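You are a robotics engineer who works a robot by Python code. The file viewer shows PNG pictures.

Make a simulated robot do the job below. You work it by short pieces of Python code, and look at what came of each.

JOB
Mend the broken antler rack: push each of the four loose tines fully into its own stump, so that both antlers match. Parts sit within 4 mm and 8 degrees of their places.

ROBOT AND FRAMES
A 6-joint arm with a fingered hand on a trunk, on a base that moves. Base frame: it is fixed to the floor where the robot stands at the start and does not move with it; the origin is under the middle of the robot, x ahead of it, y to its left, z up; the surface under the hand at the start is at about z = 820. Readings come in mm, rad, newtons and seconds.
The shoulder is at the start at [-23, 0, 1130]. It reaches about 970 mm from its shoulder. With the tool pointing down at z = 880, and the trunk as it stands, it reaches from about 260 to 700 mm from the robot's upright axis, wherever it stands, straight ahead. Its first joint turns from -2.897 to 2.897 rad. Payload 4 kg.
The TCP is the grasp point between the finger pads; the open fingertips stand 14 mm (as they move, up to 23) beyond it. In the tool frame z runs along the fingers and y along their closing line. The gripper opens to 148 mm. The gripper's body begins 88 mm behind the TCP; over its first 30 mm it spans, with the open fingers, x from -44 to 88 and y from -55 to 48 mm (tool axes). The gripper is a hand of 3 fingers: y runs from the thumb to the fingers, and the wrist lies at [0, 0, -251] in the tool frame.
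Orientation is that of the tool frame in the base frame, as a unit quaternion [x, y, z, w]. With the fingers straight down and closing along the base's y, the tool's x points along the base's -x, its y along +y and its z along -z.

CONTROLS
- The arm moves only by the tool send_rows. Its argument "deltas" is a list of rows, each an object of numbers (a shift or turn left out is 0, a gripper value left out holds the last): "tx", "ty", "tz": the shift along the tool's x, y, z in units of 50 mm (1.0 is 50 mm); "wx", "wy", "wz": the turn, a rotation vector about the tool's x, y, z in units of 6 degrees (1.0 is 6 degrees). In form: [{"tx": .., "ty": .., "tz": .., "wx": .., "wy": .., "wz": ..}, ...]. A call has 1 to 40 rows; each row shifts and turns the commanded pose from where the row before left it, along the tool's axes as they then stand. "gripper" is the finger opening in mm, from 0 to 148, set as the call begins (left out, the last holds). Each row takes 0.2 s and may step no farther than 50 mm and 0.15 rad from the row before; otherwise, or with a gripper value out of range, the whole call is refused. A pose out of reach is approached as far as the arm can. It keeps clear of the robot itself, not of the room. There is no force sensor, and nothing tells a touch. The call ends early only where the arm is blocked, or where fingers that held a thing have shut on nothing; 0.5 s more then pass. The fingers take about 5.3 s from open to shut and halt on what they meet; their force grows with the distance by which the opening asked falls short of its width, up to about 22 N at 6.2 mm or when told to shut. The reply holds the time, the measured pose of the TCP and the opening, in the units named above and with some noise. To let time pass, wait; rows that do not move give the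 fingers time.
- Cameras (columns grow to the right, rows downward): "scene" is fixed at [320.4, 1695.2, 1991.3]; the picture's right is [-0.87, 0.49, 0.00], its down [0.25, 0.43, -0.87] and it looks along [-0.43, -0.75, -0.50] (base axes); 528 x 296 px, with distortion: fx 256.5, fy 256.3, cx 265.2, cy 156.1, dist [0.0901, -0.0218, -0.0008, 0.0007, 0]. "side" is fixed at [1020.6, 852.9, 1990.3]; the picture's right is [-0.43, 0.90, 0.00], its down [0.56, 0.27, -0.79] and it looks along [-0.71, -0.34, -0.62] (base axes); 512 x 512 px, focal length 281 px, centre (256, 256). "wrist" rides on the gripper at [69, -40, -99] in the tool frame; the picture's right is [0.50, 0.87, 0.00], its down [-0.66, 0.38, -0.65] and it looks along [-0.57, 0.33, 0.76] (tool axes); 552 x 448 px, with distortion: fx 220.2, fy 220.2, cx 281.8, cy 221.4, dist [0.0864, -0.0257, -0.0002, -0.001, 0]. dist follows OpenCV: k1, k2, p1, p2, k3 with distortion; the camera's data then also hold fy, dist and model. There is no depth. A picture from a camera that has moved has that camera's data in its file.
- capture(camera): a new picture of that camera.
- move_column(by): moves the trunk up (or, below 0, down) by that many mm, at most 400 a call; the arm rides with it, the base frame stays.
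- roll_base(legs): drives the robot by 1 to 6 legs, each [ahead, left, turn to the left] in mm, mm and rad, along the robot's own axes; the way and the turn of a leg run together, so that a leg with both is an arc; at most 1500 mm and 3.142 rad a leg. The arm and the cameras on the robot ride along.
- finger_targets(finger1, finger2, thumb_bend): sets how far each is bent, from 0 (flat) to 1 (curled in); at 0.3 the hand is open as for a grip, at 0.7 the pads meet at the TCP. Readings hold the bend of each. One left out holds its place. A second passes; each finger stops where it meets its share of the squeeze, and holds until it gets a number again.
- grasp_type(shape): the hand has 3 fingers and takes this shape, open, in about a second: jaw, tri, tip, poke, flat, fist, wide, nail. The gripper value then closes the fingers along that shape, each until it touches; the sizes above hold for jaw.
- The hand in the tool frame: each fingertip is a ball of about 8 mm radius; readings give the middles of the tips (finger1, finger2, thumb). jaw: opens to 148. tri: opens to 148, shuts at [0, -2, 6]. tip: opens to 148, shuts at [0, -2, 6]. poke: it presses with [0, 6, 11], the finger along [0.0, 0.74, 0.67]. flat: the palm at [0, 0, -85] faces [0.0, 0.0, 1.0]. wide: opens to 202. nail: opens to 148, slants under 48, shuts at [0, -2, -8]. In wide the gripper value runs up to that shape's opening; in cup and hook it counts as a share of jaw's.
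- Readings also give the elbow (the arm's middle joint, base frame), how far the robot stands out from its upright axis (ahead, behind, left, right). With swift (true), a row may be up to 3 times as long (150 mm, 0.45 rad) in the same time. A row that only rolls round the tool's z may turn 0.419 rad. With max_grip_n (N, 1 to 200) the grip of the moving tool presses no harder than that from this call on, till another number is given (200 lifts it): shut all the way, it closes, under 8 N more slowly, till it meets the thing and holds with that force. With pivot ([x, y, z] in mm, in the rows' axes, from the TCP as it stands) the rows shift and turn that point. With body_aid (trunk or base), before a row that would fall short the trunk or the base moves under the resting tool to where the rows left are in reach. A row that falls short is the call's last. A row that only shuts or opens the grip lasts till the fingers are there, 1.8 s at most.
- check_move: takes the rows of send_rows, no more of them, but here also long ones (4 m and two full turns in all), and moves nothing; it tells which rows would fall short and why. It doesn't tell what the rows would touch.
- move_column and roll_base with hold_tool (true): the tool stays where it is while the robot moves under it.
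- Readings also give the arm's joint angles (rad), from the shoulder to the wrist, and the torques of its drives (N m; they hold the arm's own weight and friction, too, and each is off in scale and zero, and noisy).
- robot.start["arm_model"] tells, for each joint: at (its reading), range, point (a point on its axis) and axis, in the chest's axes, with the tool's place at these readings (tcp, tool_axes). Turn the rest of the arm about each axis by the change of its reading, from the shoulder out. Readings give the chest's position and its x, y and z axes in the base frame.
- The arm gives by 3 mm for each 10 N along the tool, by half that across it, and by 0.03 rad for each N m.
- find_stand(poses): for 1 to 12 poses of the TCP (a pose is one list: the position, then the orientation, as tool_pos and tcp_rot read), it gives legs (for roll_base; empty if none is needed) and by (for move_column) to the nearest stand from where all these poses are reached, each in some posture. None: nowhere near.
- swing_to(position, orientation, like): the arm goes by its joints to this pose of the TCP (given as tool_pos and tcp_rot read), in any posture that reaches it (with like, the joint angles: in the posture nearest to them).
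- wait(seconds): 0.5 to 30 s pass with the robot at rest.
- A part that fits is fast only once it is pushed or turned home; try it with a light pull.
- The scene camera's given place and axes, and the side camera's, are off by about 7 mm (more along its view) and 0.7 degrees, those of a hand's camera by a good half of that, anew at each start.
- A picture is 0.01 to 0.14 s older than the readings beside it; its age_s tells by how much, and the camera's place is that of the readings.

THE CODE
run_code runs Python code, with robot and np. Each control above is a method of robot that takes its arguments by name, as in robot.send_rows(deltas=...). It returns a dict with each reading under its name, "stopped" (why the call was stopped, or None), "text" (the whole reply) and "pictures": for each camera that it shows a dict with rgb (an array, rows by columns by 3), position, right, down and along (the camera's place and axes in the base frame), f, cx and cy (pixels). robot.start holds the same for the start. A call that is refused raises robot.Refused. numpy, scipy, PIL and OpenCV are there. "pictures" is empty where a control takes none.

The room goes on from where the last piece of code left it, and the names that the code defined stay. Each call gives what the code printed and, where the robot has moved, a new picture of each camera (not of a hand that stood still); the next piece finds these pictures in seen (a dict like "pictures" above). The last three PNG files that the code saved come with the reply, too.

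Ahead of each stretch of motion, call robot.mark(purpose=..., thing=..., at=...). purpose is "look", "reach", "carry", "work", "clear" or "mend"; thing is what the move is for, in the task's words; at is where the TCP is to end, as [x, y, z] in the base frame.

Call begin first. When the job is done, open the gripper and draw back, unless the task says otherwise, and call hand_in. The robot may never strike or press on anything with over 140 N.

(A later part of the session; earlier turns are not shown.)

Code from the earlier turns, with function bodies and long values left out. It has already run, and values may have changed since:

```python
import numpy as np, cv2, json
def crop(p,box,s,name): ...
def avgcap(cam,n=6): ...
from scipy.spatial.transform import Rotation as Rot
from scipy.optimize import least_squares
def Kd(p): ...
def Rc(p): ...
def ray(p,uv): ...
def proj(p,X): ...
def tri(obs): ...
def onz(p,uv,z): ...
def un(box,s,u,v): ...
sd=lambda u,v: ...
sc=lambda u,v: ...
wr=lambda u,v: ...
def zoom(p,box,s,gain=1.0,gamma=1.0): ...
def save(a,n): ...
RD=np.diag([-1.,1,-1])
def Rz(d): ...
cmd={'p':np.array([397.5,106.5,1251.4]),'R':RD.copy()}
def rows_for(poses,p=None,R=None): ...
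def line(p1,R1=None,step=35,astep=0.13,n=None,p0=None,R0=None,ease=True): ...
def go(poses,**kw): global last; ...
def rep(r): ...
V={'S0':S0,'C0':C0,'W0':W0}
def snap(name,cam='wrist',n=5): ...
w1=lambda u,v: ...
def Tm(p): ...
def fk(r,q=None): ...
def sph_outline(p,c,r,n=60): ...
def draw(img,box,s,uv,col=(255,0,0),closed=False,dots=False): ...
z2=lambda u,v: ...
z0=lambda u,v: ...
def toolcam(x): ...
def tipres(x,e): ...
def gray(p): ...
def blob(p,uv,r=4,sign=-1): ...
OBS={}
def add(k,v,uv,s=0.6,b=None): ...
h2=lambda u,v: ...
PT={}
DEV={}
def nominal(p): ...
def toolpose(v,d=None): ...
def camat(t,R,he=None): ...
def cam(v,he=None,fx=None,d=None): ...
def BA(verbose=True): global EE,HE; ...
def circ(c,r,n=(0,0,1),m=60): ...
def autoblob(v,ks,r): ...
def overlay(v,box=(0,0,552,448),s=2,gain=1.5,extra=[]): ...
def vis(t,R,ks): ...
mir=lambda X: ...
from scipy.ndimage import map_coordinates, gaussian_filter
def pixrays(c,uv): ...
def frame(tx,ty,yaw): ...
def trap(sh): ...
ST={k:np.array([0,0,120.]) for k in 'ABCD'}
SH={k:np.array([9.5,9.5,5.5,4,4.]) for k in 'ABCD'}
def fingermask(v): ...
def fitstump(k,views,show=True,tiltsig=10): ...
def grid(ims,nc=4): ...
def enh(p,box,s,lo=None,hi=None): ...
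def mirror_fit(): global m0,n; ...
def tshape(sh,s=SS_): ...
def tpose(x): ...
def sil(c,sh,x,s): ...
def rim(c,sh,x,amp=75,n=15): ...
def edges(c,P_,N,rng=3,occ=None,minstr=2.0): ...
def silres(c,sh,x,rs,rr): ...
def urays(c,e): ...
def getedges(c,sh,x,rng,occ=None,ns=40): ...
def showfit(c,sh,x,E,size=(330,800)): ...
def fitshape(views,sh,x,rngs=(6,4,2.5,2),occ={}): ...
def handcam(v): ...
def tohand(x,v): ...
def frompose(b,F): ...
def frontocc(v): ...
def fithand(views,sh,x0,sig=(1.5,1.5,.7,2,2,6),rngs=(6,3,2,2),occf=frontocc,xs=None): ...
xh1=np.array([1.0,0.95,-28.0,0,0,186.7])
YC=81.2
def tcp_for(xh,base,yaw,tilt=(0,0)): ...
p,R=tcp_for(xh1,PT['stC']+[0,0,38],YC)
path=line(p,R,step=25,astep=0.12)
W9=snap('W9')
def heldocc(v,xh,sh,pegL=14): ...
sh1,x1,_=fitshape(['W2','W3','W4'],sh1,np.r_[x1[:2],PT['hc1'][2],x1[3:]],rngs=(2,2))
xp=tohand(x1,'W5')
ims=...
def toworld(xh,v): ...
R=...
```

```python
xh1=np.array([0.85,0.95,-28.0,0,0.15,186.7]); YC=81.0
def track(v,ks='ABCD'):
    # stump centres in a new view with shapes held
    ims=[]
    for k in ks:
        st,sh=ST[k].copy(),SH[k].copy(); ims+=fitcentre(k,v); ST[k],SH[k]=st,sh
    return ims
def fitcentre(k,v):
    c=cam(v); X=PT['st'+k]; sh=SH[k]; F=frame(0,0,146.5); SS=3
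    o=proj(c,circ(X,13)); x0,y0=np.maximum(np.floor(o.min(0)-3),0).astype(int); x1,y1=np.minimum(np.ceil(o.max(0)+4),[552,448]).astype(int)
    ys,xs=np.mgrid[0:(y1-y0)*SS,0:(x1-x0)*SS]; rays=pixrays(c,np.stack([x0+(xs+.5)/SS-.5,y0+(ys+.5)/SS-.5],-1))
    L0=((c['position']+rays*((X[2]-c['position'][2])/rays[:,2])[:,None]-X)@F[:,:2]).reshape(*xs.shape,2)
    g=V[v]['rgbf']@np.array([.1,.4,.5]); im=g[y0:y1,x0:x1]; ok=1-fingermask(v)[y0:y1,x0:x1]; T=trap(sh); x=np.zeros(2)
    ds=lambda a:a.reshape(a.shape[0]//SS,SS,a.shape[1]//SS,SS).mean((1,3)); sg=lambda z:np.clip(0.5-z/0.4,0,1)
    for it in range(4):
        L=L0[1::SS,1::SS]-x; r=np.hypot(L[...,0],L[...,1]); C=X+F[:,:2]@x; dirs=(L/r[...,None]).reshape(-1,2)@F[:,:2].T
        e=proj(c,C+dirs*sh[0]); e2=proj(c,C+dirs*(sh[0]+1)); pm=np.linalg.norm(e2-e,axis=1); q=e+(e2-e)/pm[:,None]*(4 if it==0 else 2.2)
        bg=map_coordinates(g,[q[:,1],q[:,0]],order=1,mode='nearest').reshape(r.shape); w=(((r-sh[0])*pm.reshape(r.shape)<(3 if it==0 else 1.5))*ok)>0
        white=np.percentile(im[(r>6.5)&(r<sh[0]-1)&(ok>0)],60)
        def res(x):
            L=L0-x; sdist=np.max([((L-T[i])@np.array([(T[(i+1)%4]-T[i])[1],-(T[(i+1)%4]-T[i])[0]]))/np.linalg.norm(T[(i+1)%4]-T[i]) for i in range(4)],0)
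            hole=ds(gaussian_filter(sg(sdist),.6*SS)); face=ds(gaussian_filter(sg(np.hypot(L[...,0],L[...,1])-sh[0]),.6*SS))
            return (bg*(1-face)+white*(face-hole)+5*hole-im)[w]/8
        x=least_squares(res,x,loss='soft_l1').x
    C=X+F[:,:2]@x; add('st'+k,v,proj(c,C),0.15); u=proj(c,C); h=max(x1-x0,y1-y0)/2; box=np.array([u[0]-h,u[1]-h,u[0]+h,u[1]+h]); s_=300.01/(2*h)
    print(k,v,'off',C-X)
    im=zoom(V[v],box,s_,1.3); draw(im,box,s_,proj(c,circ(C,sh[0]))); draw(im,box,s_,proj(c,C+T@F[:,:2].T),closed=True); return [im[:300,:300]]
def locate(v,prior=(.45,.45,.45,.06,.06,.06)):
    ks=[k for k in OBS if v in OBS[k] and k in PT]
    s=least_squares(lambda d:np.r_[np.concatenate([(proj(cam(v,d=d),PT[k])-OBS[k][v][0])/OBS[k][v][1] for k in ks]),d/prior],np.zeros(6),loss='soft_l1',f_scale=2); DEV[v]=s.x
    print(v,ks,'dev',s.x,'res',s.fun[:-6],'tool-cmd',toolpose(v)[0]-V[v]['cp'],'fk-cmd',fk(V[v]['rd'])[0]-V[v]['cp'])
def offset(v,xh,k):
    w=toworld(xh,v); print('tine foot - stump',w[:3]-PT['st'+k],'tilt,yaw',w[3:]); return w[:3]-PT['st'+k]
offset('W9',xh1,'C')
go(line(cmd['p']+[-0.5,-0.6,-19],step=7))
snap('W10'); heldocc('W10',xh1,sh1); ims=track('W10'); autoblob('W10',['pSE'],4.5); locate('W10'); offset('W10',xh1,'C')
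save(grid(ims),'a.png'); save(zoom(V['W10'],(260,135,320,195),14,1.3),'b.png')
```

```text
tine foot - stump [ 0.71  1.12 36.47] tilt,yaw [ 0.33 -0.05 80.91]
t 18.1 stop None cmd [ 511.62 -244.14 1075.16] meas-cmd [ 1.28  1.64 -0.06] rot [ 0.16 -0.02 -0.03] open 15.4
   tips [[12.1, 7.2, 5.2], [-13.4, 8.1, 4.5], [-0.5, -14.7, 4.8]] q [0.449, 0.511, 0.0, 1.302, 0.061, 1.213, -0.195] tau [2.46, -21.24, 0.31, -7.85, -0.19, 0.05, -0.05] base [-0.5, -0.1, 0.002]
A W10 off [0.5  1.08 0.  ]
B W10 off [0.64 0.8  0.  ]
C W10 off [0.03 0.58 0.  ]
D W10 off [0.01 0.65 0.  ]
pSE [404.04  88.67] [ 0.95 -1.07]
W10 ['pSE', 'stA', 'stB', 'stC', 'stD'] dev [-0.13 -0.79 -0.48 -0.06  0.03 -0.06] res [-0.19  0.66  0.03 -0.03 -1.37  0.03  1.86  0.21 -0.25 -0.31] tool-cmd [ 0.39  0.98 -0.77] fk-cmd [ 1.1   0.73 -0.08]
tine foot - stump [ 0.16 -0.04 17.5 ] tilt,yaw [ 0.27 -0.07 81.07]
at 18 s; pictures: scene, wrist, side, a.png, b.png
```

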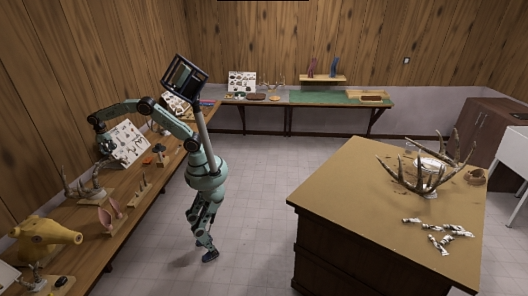

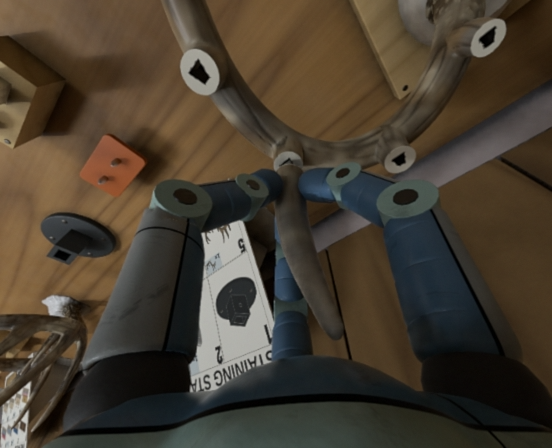

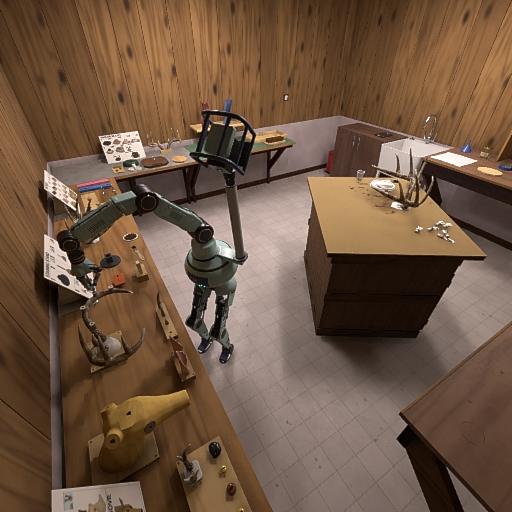

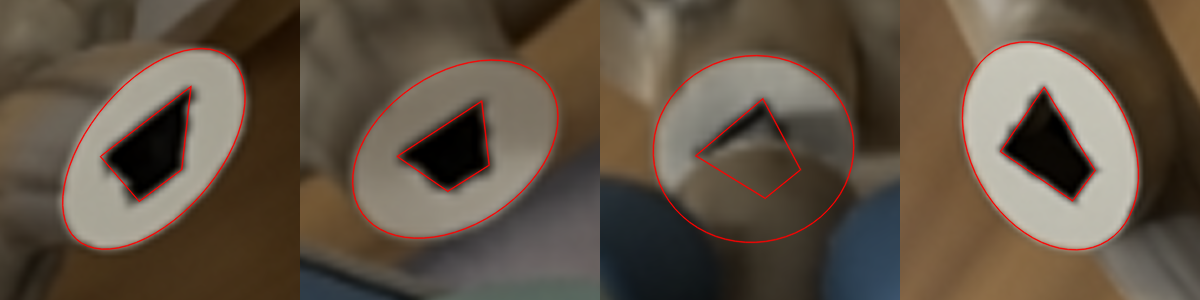

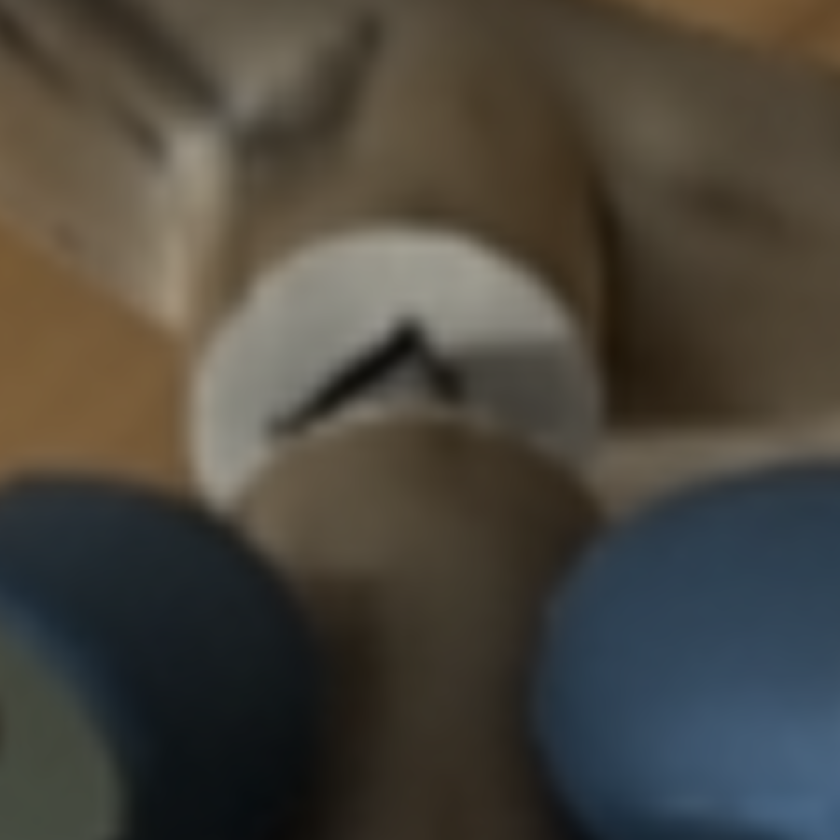

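```python
robot.mark(purpose='work',thing='push the tine into the third stump',at=[511.6,-244.1,1057])
go(line(cmd['p']+[-0.1,0.1,-10],step=2.5,ease=False))
def check(v,xh,sh,k,others,blobs,box=(260,135,320,195)):
    snap(v); heldocc(v,xh,sh); track(v,others)
    if blobs: autoblob(v,blobs,4.5)
    locate(v); o=offset(v,xh,k)
    save(np.hstack([zoom(V[v],box,800/(box[3]-box[1]),1.4)[:800],zoom(V[v],(230,140,370,360),800.5/220,1.6)[:800]]),'a.png'); return o
check('W11',xh1,sh1,'C','ABD',['pSE'])
```

```text
t 19.4 stop None cmd [ 511.52 -244.04 1065.16] meas-cmd [ 1.38  0.14 -0.16] rot [ 0.16 -0.02 -0.03] open 15.5
   tips [[12.1, 7.2, 5.2], [-13.4, 8.1, 4.5], [-0.5, -14.7, 4.8]] q [0.449, 0.52, 0.0, 1.318, 0.063, 1.189, -0.195] tau [2.07, -21.03, -0.16, -7.55, -0.12, 0.03, -0.1] base [-0.5, -0.1, 0.002]
A W11 off [ 1.33 -0.14  0.  ]
B W11 off [ 1.57 -0.5   0.  ]
D W11 off [ 0.89 -0.43  0.  ]
pSE [407.42  88.85] [0.82 0.45]
W11 ['pSE', 'stA', 'stB', 'stD'] dev [-1.05  0.27 -0.54  0.    0.   -0.03] res [-0.05  0.28  0.47  0.39 -0.75 -0.91 -0.07 -0.05] tool-cmd [ 0.46  0.74 -0.61] fk-cmd [ 1.13  0.38 -0.73]
tine foot - stump [ 0.14 -0.16  7.65] tilt,yaw [ 0.29 -0.08 81.05]
at 19 s; pictures: scene, wrist, side, a.png
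```

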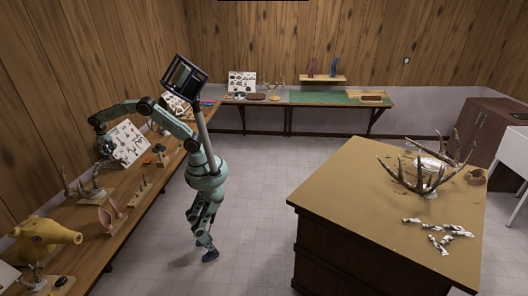

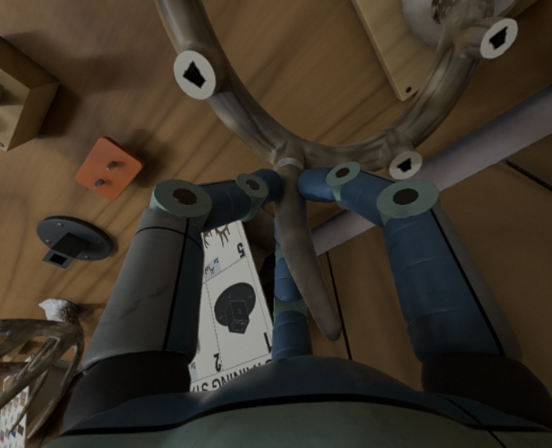

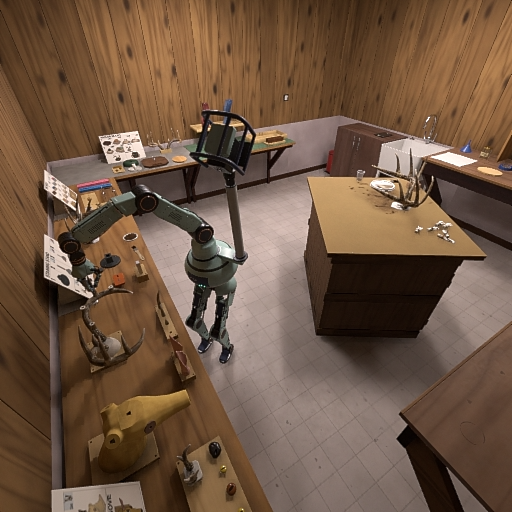

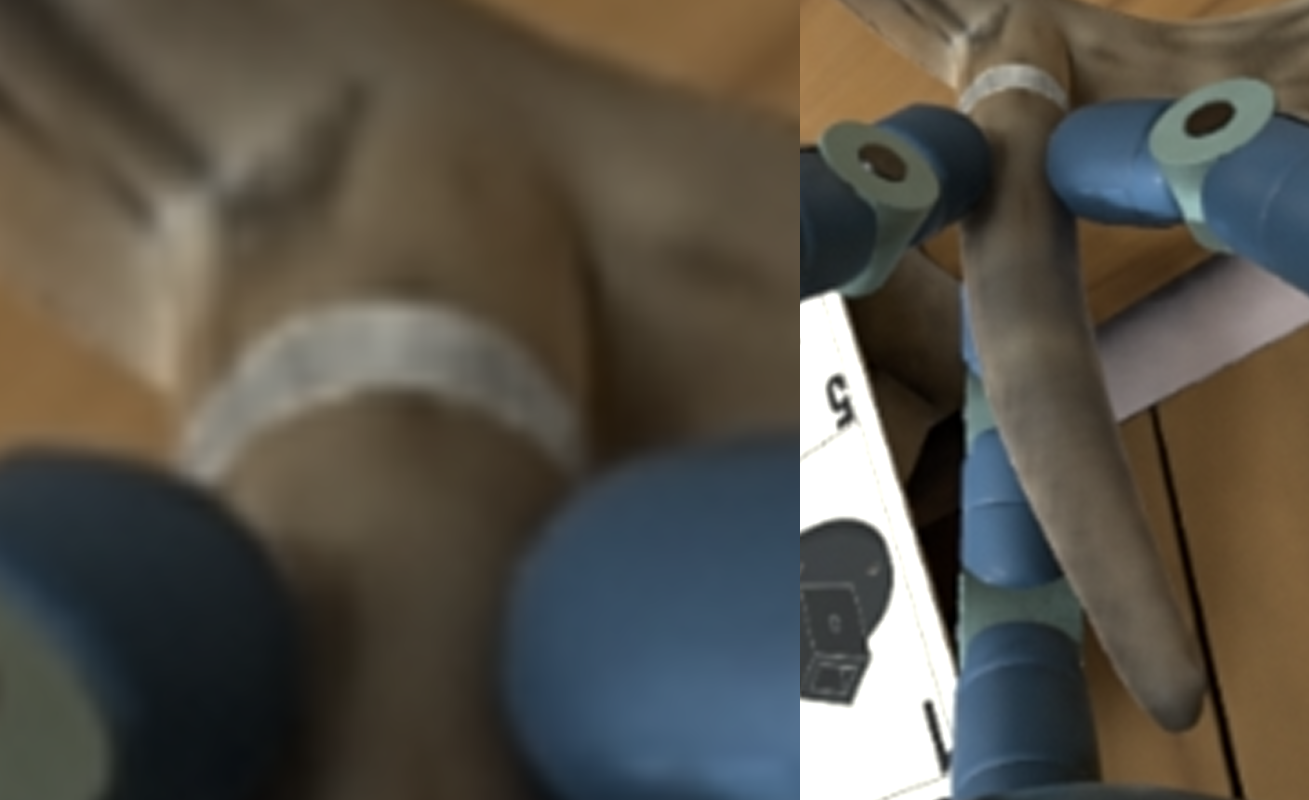

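```python
go(line(cmd['p']+[0,0,-13],step=2.2,ease=False))
check('W12',xh1,sh1,'C','AD',['pSE'])
```

```text
t 21.1 stop None cmd [ 511.52 -244.04 1052.16] meas-cmd [0.88 2.34 3.94] rot [ 0.05 -0.25 -0.03] open 16.1
   tips [[12.1, 7.2, 5.2], [-13.1, 8.4, 5.3], [0.5, -13.0, 4.7]] q [0.447, 0.525, 0.0, 1.333, 0.061, 1.166, -0.195] tau [2.22, -14.95, 0.17, -3.72, -0.34, 0.16, -0.03] base [-0.5, -0.1, 0.002]
A W12 off [-1.12  0.95  0.  ]
D W12 off [-0.17  1.19  0.  ]
pSE [410.47  91.88] [ 0.04 -1.44]
W12 ['pSE', 'stA', 'stD'] dev [ 0.38 -0.99  0.86 -0.02 -0.02 -0.02] res [-0.41  0.57  0.32  0.03 -0.07  0.15] tool-cmd [0.39 1.15 4.31] fk-cmd [0.45 1.57 5.29]
tine foot - stump [ 0.17  0.2  -0.42] tilt,yaw [ 0.17 -0.28 81.06]
at 21 s; pictures: scene, wrist, side, a.png
```

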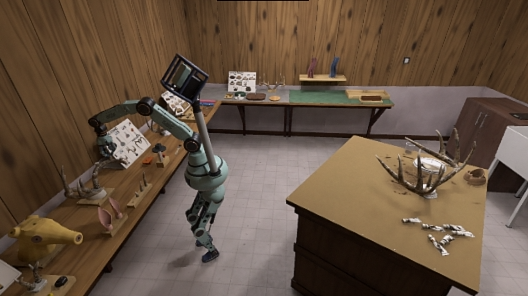

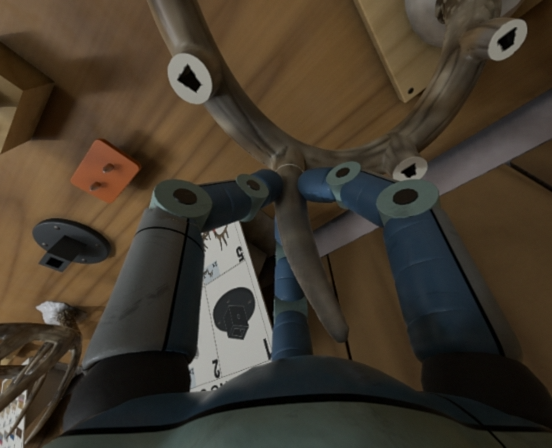

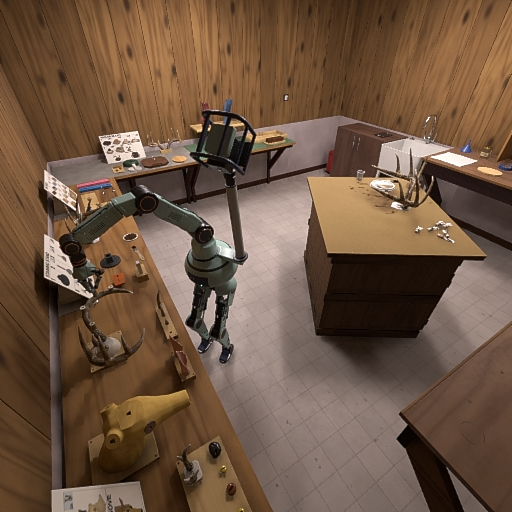

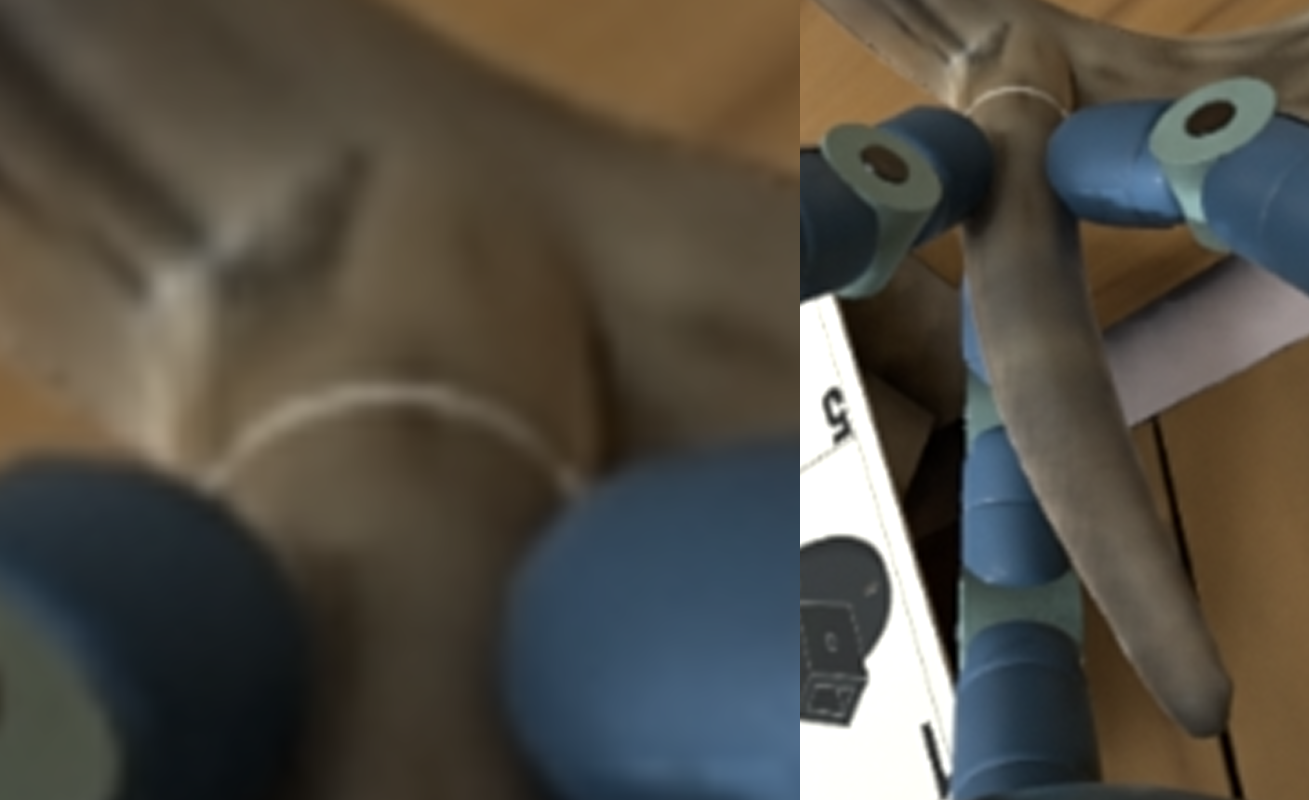

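```python
go(line([511.52,-244.04,1060.0],step=2.7,ease=False))
check('W13',xh1,sh1,'C','AD',['pSE'])
```

```text
t 22.0 stop None cmd [ 511.52 -244.04 1060.  ] meas-cmd [-1.12  0.24 -0.7 ] rot [ 0.16 -0.02 -0.1 ] open 16.3
   tips [[12.1, 7.2, 5.2], [-13.1, 8.4, 5.3], [0.5, -13.0, 4.7]] q [0.447, 0.524, 0.0, 1.328, 0.063, 1.175, -0.195] tau [2.59, -20.74, -0.23, -7.97, -0.11, 0.14, -0.06] base [-0.5, -0.1, 0.002]
A W13 off [ 0.98 -0.56  0.  ]
D W13 off [-0.29 -0.97  0.  ]
pSE [410.11  89.57] [0.05 0.88]
W13 ['pSE', 'stA', 'stD'] dev [-0.03  0.69 -1.13 -0.    0.01  0.01] res [ 0.23 -0.03 -0.31 -0.2   0.22 -0.15] tool-cmd [ 0.3   1.13 -0.88] fk-cmd [ 0.84  1.93 -0.81]
tine foot - stump [-0.02  0.19  2.23] tilt,yaw [ 0.22 -0.08 81.05]
at 22 s; pictures: scene, wrist, side, a.png
```

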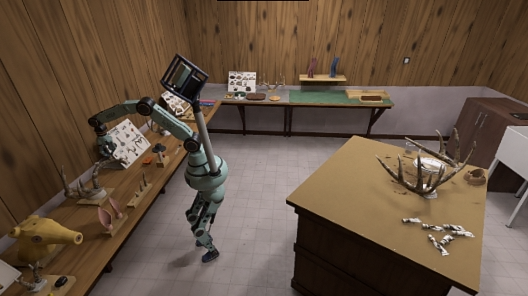

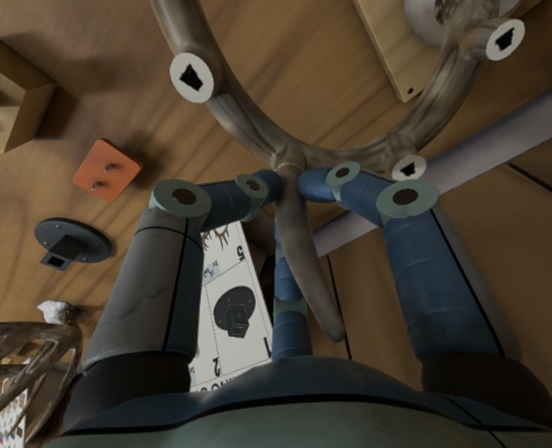

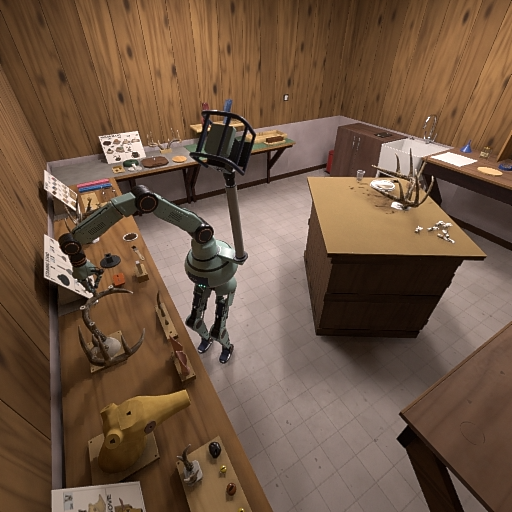

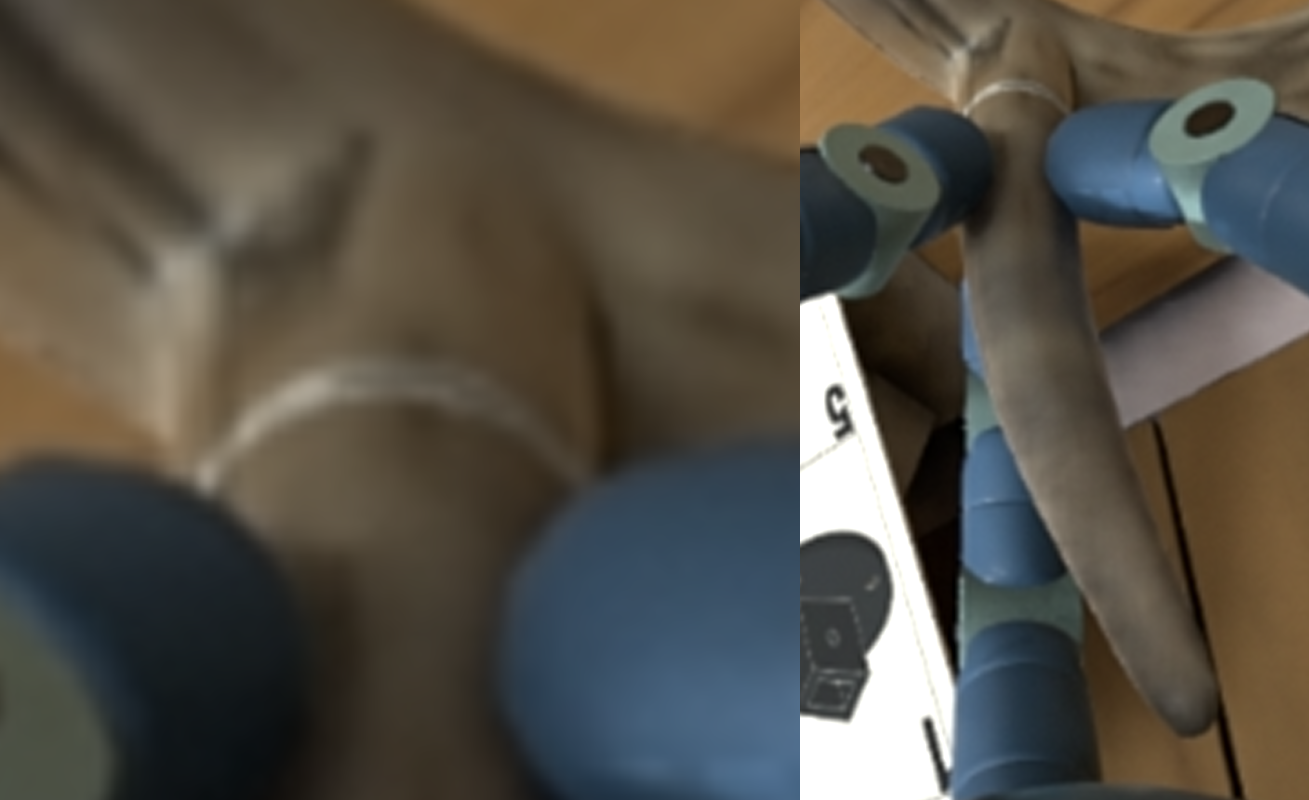

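```python
ims=[]
for v in('W10','W11','W12','W13'):
    xh,im=fithand([v],sh1,xh1+[.5,.3,0,0,0,0],rngs=(8,4,2,2)); ims+=im
save(np.hstack(ims),'a.png')
def jac(r):
    q=np.array(r['joint angles']); t,R=fk(r); J=np.zeros((6,7))
    for i in range(7):
        d=q.copy(); d[i]+=1e-4; t2,R2=fk(r,d); J[:,i]=np.r_[(t2-t)/1e3,Rot.from_matrix(R2@R.T).as_rotvec()]/1e-4
    return J
def force(r,refs):
    dt=np.array(r['joint torques'])-np.mean([x['joint torques'] for x in refs],0); J=jac(r); w=1/np.array([.4,.3,.2,.25,.06,.06,.04])
    return np.linalg.lstsq(J[:3].T*w[:,None],dt*w,rcond=None)[0]
for v in('W9','W10','W11','W12','W13'): print(v,force(V[v]['rd'],[V['W10']['rd'],V['W11']['rd']]))
save(np.hstack([enh(V[v],(266,152,316,272),8,10,120) for v in('W10','W11','W12','W13')]),'b.png')
```

```text
['W10'] prior [  1.35   1.25 -28.     0.     0.15 186.7 ] 
   fit [  1.01   1.48 -27.22   1.5    0.02 182.19] [1.01 0.56 0.41 0.61 0.63 3.02] rms 0.5151927681261158
['W11'] prior [  1.35   1.25 -28.     0.     0.15 186.7 ] 
   fit [  0.81   1.4  -27.22   1.81   0.41 180.9 ] [1.09 0.62 0.47 0.7  0.72 3.53] rms 0.6209647459860904
['W12'] prior [  1.35   1.25 -28.     0.     0.15 186.7 ] 
   fit [ -2.39  -1.74 -27.51  -0.81   1.76 182.82] [0.44 0.24 0.33 0.55 0.36 2.38] rms 0.6514973240501806
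['W13'] prior [  1.35   1.25 -28.     0.     0.15 186.7 ] 
   fit [  0.51   1.1  -27.45   0.97   0.73 181.3 ] [1.1  0.61 0.39 0.64 0.67 3.21] rms 0.4739723771216079
W9 [-0.04 -0.19 -0.18]
W10 [-0.1  -0.14  0.29]
W11 [ 0.1   0.14 -0.29]
W12 [ -0.78  -0.45 -10.73]
W13 [-0.21  0.22 -0.08]
at 22 s; pictures: a.png, b.png
```

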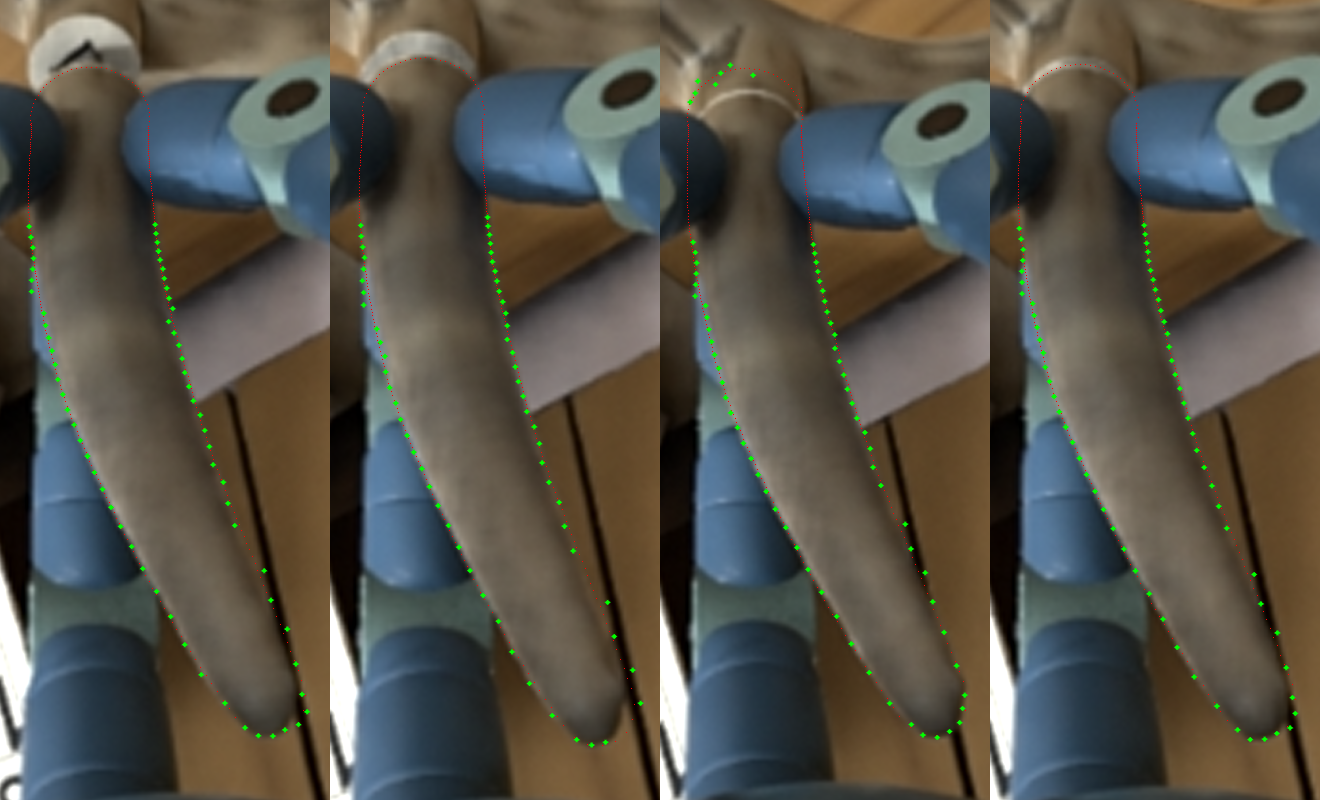

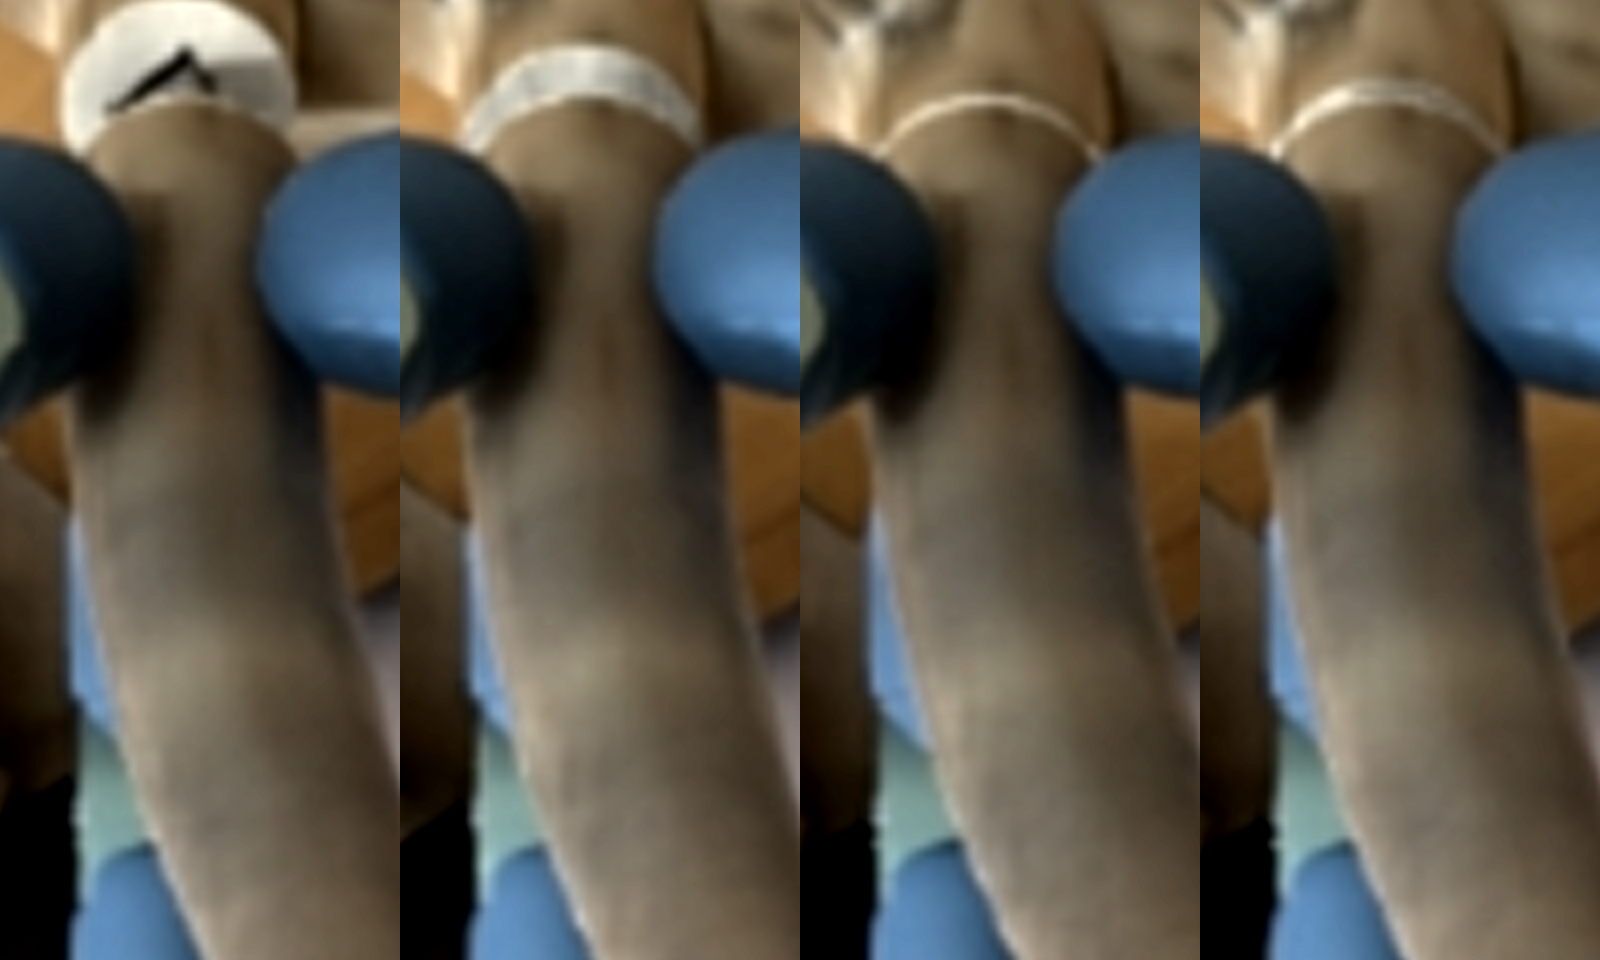

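```python
go(line([511.52,-244.04,1074.0],step=5,ease=False))
check('W14',xh1,sh1,'C','ABD',['pSE'])
```

```text
t 23.0 stop None cmd [ 511.52 -244.04 1074.  ] meas-cmd [-1.32  2.14  1.1 ] rot [ 0.16 -0.02 -0.1 ] open 16.3
   tips [[12.1, 7.2, 5.2], [-13.1, 8.4, 5.3], [0.5, -13.0, 4.7]] q [0.449, 0.51, 0.0, 1.309, 0.061, 1.21, -0.195] tau [2.26, -20.4, 0.16, -7.94, -0.19, 0.17, -0.06] base [-0.5, -0.1, 0.002]
A W14 off [-0.39  0.72  0.  ]
B W14 off [-0.32  0.47  0.  ]
D W14 off [-0.92  0.58  0.  ]
pSE [405.19  88.93] [-0.03 -0.47]
W14 ['pSE', 'stA', 'stB', 'stD'] dev [ 0.76 -0.7  -0.56  0.02  0.    0.01] res [-0.01 -0.6   0.13  0.17 -0.43 -0.19  0.36  0.24] tool-cmd [-0.57  1.55  0.21] fk-cmd [-0.65  1.99 -0.04]
tine foot - stump [-0.85  0.62 17.31] tilt,yaw [ 0.23 -0.16 81.06]
at 23 s; pictures: scene, wrist, side, a.png
```

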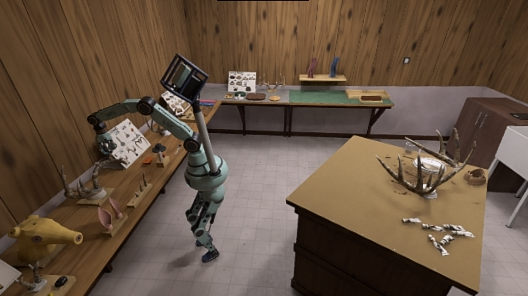

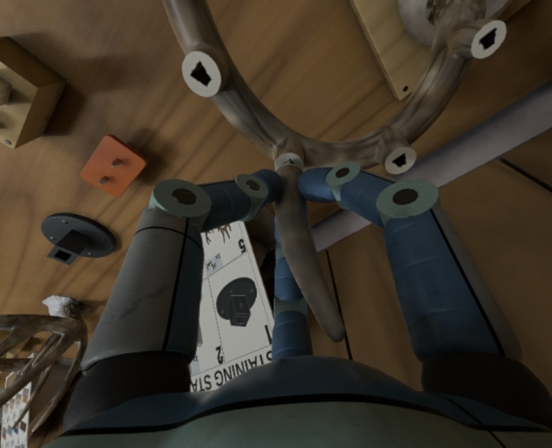

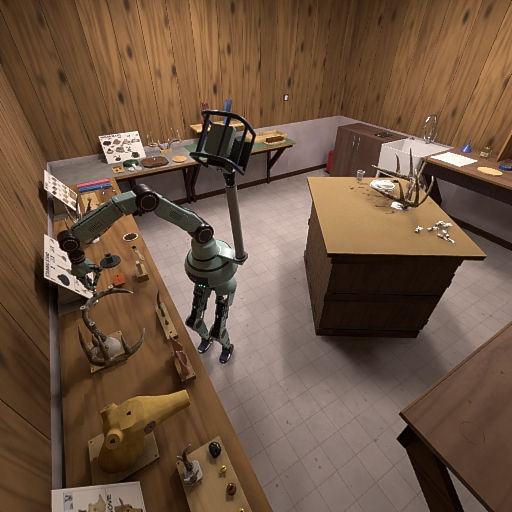

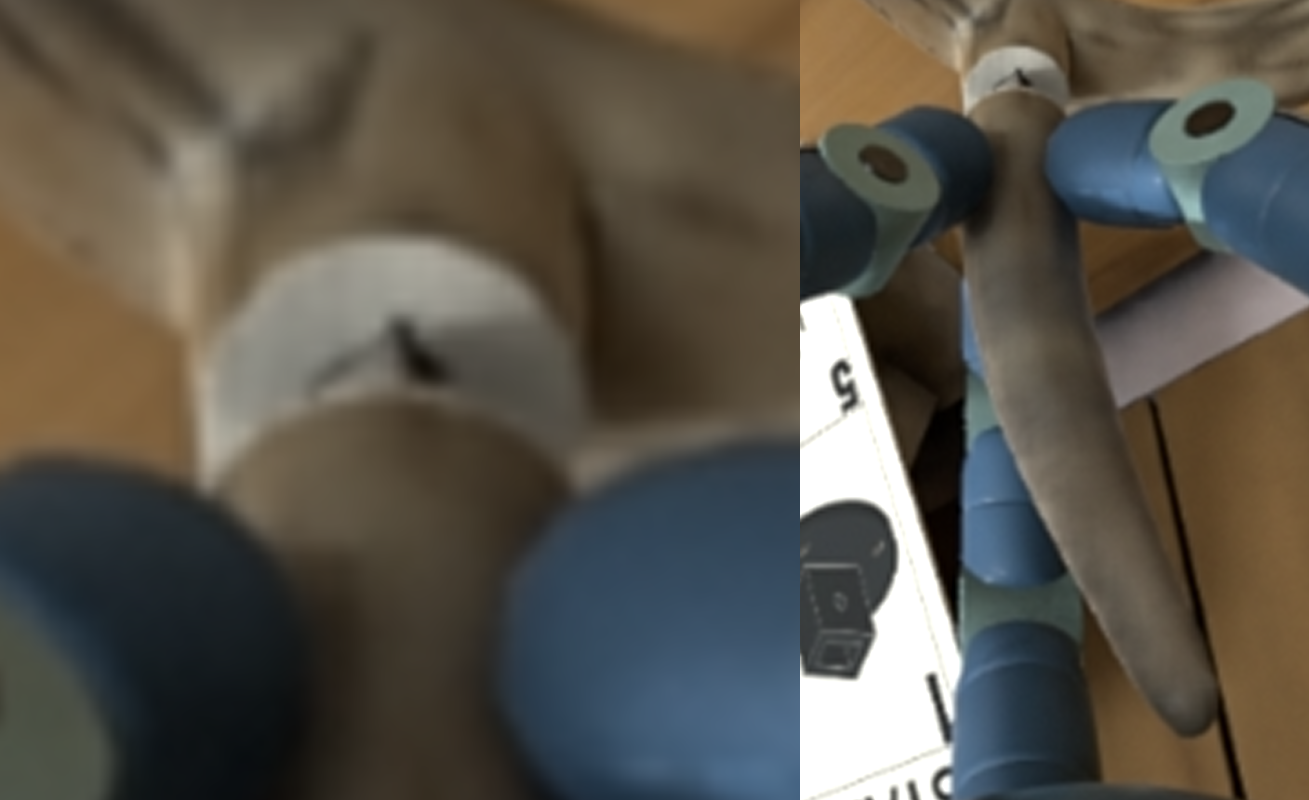

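```python
refs=[V[v]['rd'] for v in('W10','W11','W13','W14')]
a=np.array([512.1,-244.4,1072.8])
r=go(line(a,n=1)+line([511.8,-244.2,1065],p0=a,step=2,ease=False)); F=force(r,refs); print(F)
if F[2]>-3:
    r=go(line([511.6,-244.1,1046.5],step=2.7,ease=False)+line([511.6,-244.1,1046.5],p0=np.array([511.6,-244.1,1046.5]),n=1)); print(force(r,refs))
check('W15',xh1,sh1,'C','AD',['pSE'])
```

```text
t 24.3 stop None cmd [ 511.8 -244.2 1065. ] meas-cmd [-0.8  1.4  0.1] rot [ 0.16 -0.02 -0.1 ] open 16.3
   tips [[12.1, 7.2, 5.2], [-13.1, 8.4, 5.3], [0.5, -13.0, 4.7]] q [0.449, 0.518, 0.0, 1.318, 0.061, 1.19, -0.195] tau [1.95, -20.76, -0.11, -7.5, -0.17, 0.05, -0.02] base [-0.5, -0.1, 0.002]
[ 0.12 -0.04 -0.49]
t 26.1 stop None cmd [ 511.6 -244.1 1046.5] meas-cmd [0.4 1.9 9.9] rot [-0.13 -0.39 -0.19] open 16.5
   tips [[12.1, 7.2, 5.2], [-13.1, 8.4, 5.3], [0.5, -13.0, 4.7]] q [0.447, 0.525, 0.0, 1.337, 0.061, 1.159, -0.195] tau [1.52, -9.01, 0.33, -0.91, -0.11, 0.16, -0.04] base [-0.5, -0.1, 0.002]
[ -0.01   0.26 -20.3 ]
A W15 off [0.35 0.51 0.  ]
D W15 off [0.11 0.29 0.  ]
pSE [409.93  90.41] [ 0.54 -0.38]
W15 ['pSE', 'stA', 'stD'] dev [-0.19 -0.38 -0.22 -0.02  0.01 -0.03] res [-0.09 -0.1  -0.08  0.22  0.   -0.12] tool-cmd [0.2  1.29 9.52] fk-cmd [0.8  0.88 9.62]
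tine foot - stump [ 0.13  0.2  -0.86] tilt,yaw [ 0.02 -0.42 81.06]
at 26 s; pictures: scene, wrist, side, a.png
```

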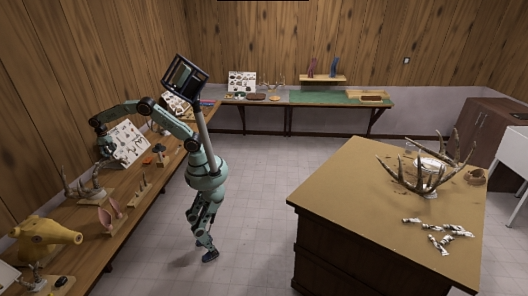

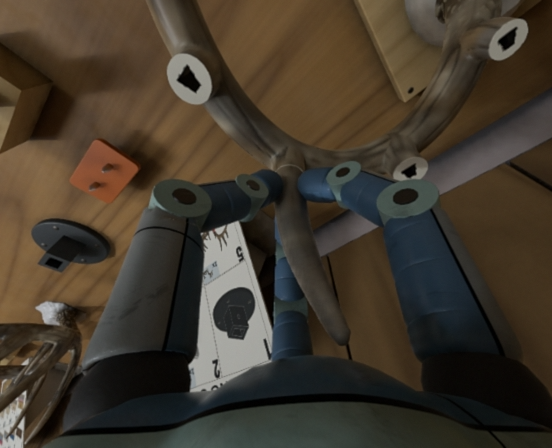

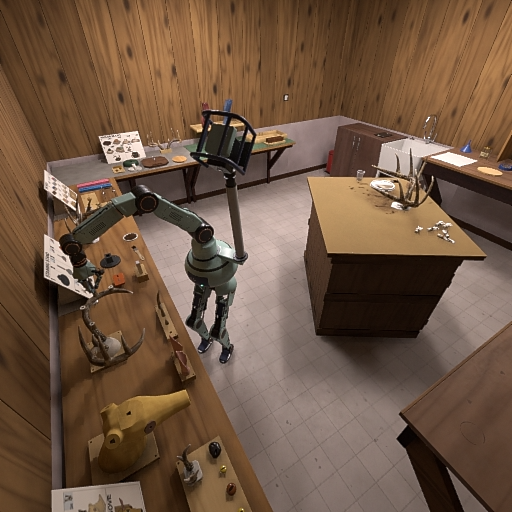

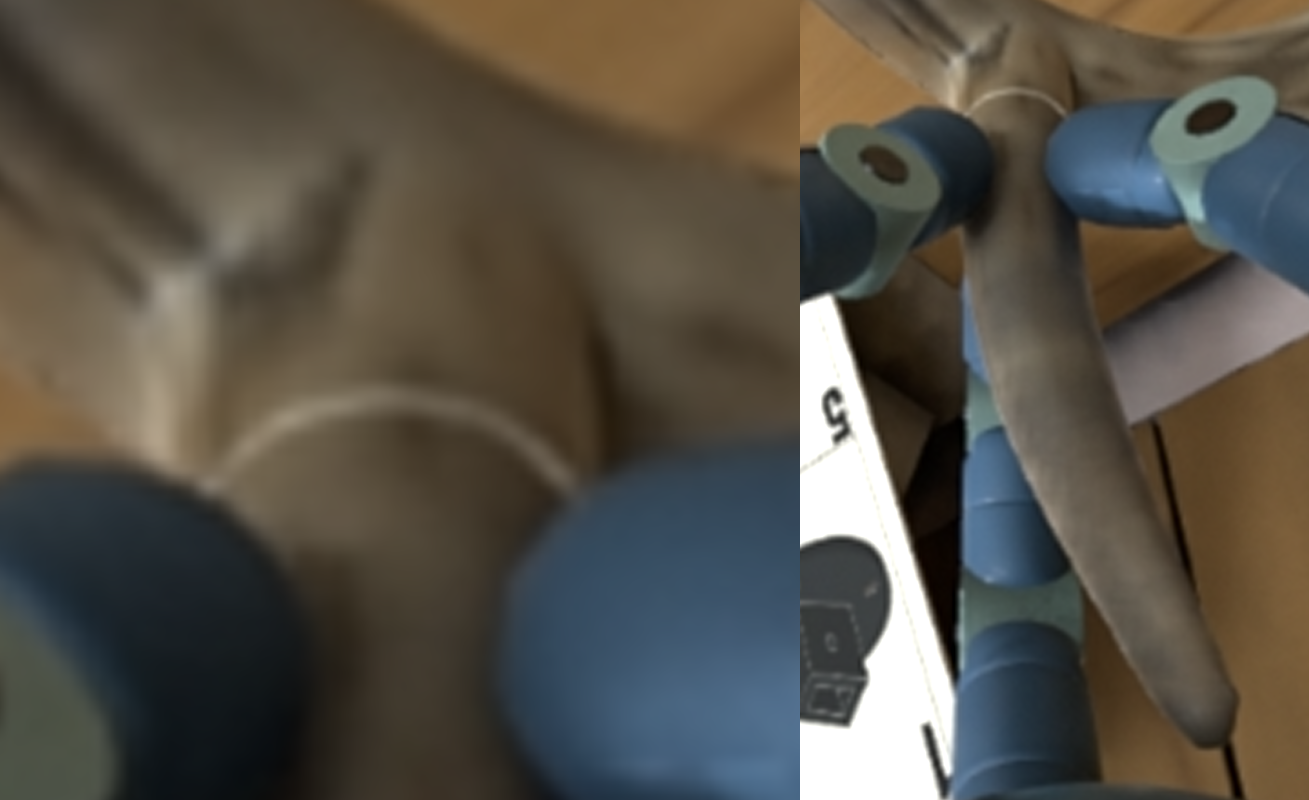

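```python
r=go(line([511.6,-244.1,1058.5],step=3,ease=False)); print(force(r,refs))
check('W16',xh1,sh1,'C','AD',['pSE'])
```

```text
t 27.3 stop None cmd [ 511.6 -244.1 1058.5] meas-cmd [-0.4  1.9  0.1] rot [ 0.16 -0.02 -0.19] open 16.6
   tips [[13.4, 6.9, 4.9], [-13.1, 8.4, 5.3], [-0.4, -14.5, 4.9]] q [0.447, 0.524, 0.0, 1.328, 0.063, 1.176, -0.195] tau [2.38, -20.99, 0.05, -7.57, -0.09, 0.15, -0.08] base [-0.5, -0.1, 0.002]
[-0.13  0.32  0.01]
A W16 off [0.44 0.19 0.  ]
D W16 off [0.13 0.18 0.  ]
pSE [409.79  90.72] [ 0.28 -0.17]
W16 ['pSE', 'stA', 'stD'] dev [-0.18 -0.2  -0.21 -0.02  0.    0.02] res [ 0.28  0.34 -0.23 -0.29  0.02  0.11] tool-cmd [0.13 1.24 0.76] fk-cmd [-0.26 -0.24  1.39]
tine foot - stump [-0.12  0.27  2.36] tilt,yaw [ 0.27 -0.07 81.03]
at 27 s; pictures: scene, wrist, side, a.png
```

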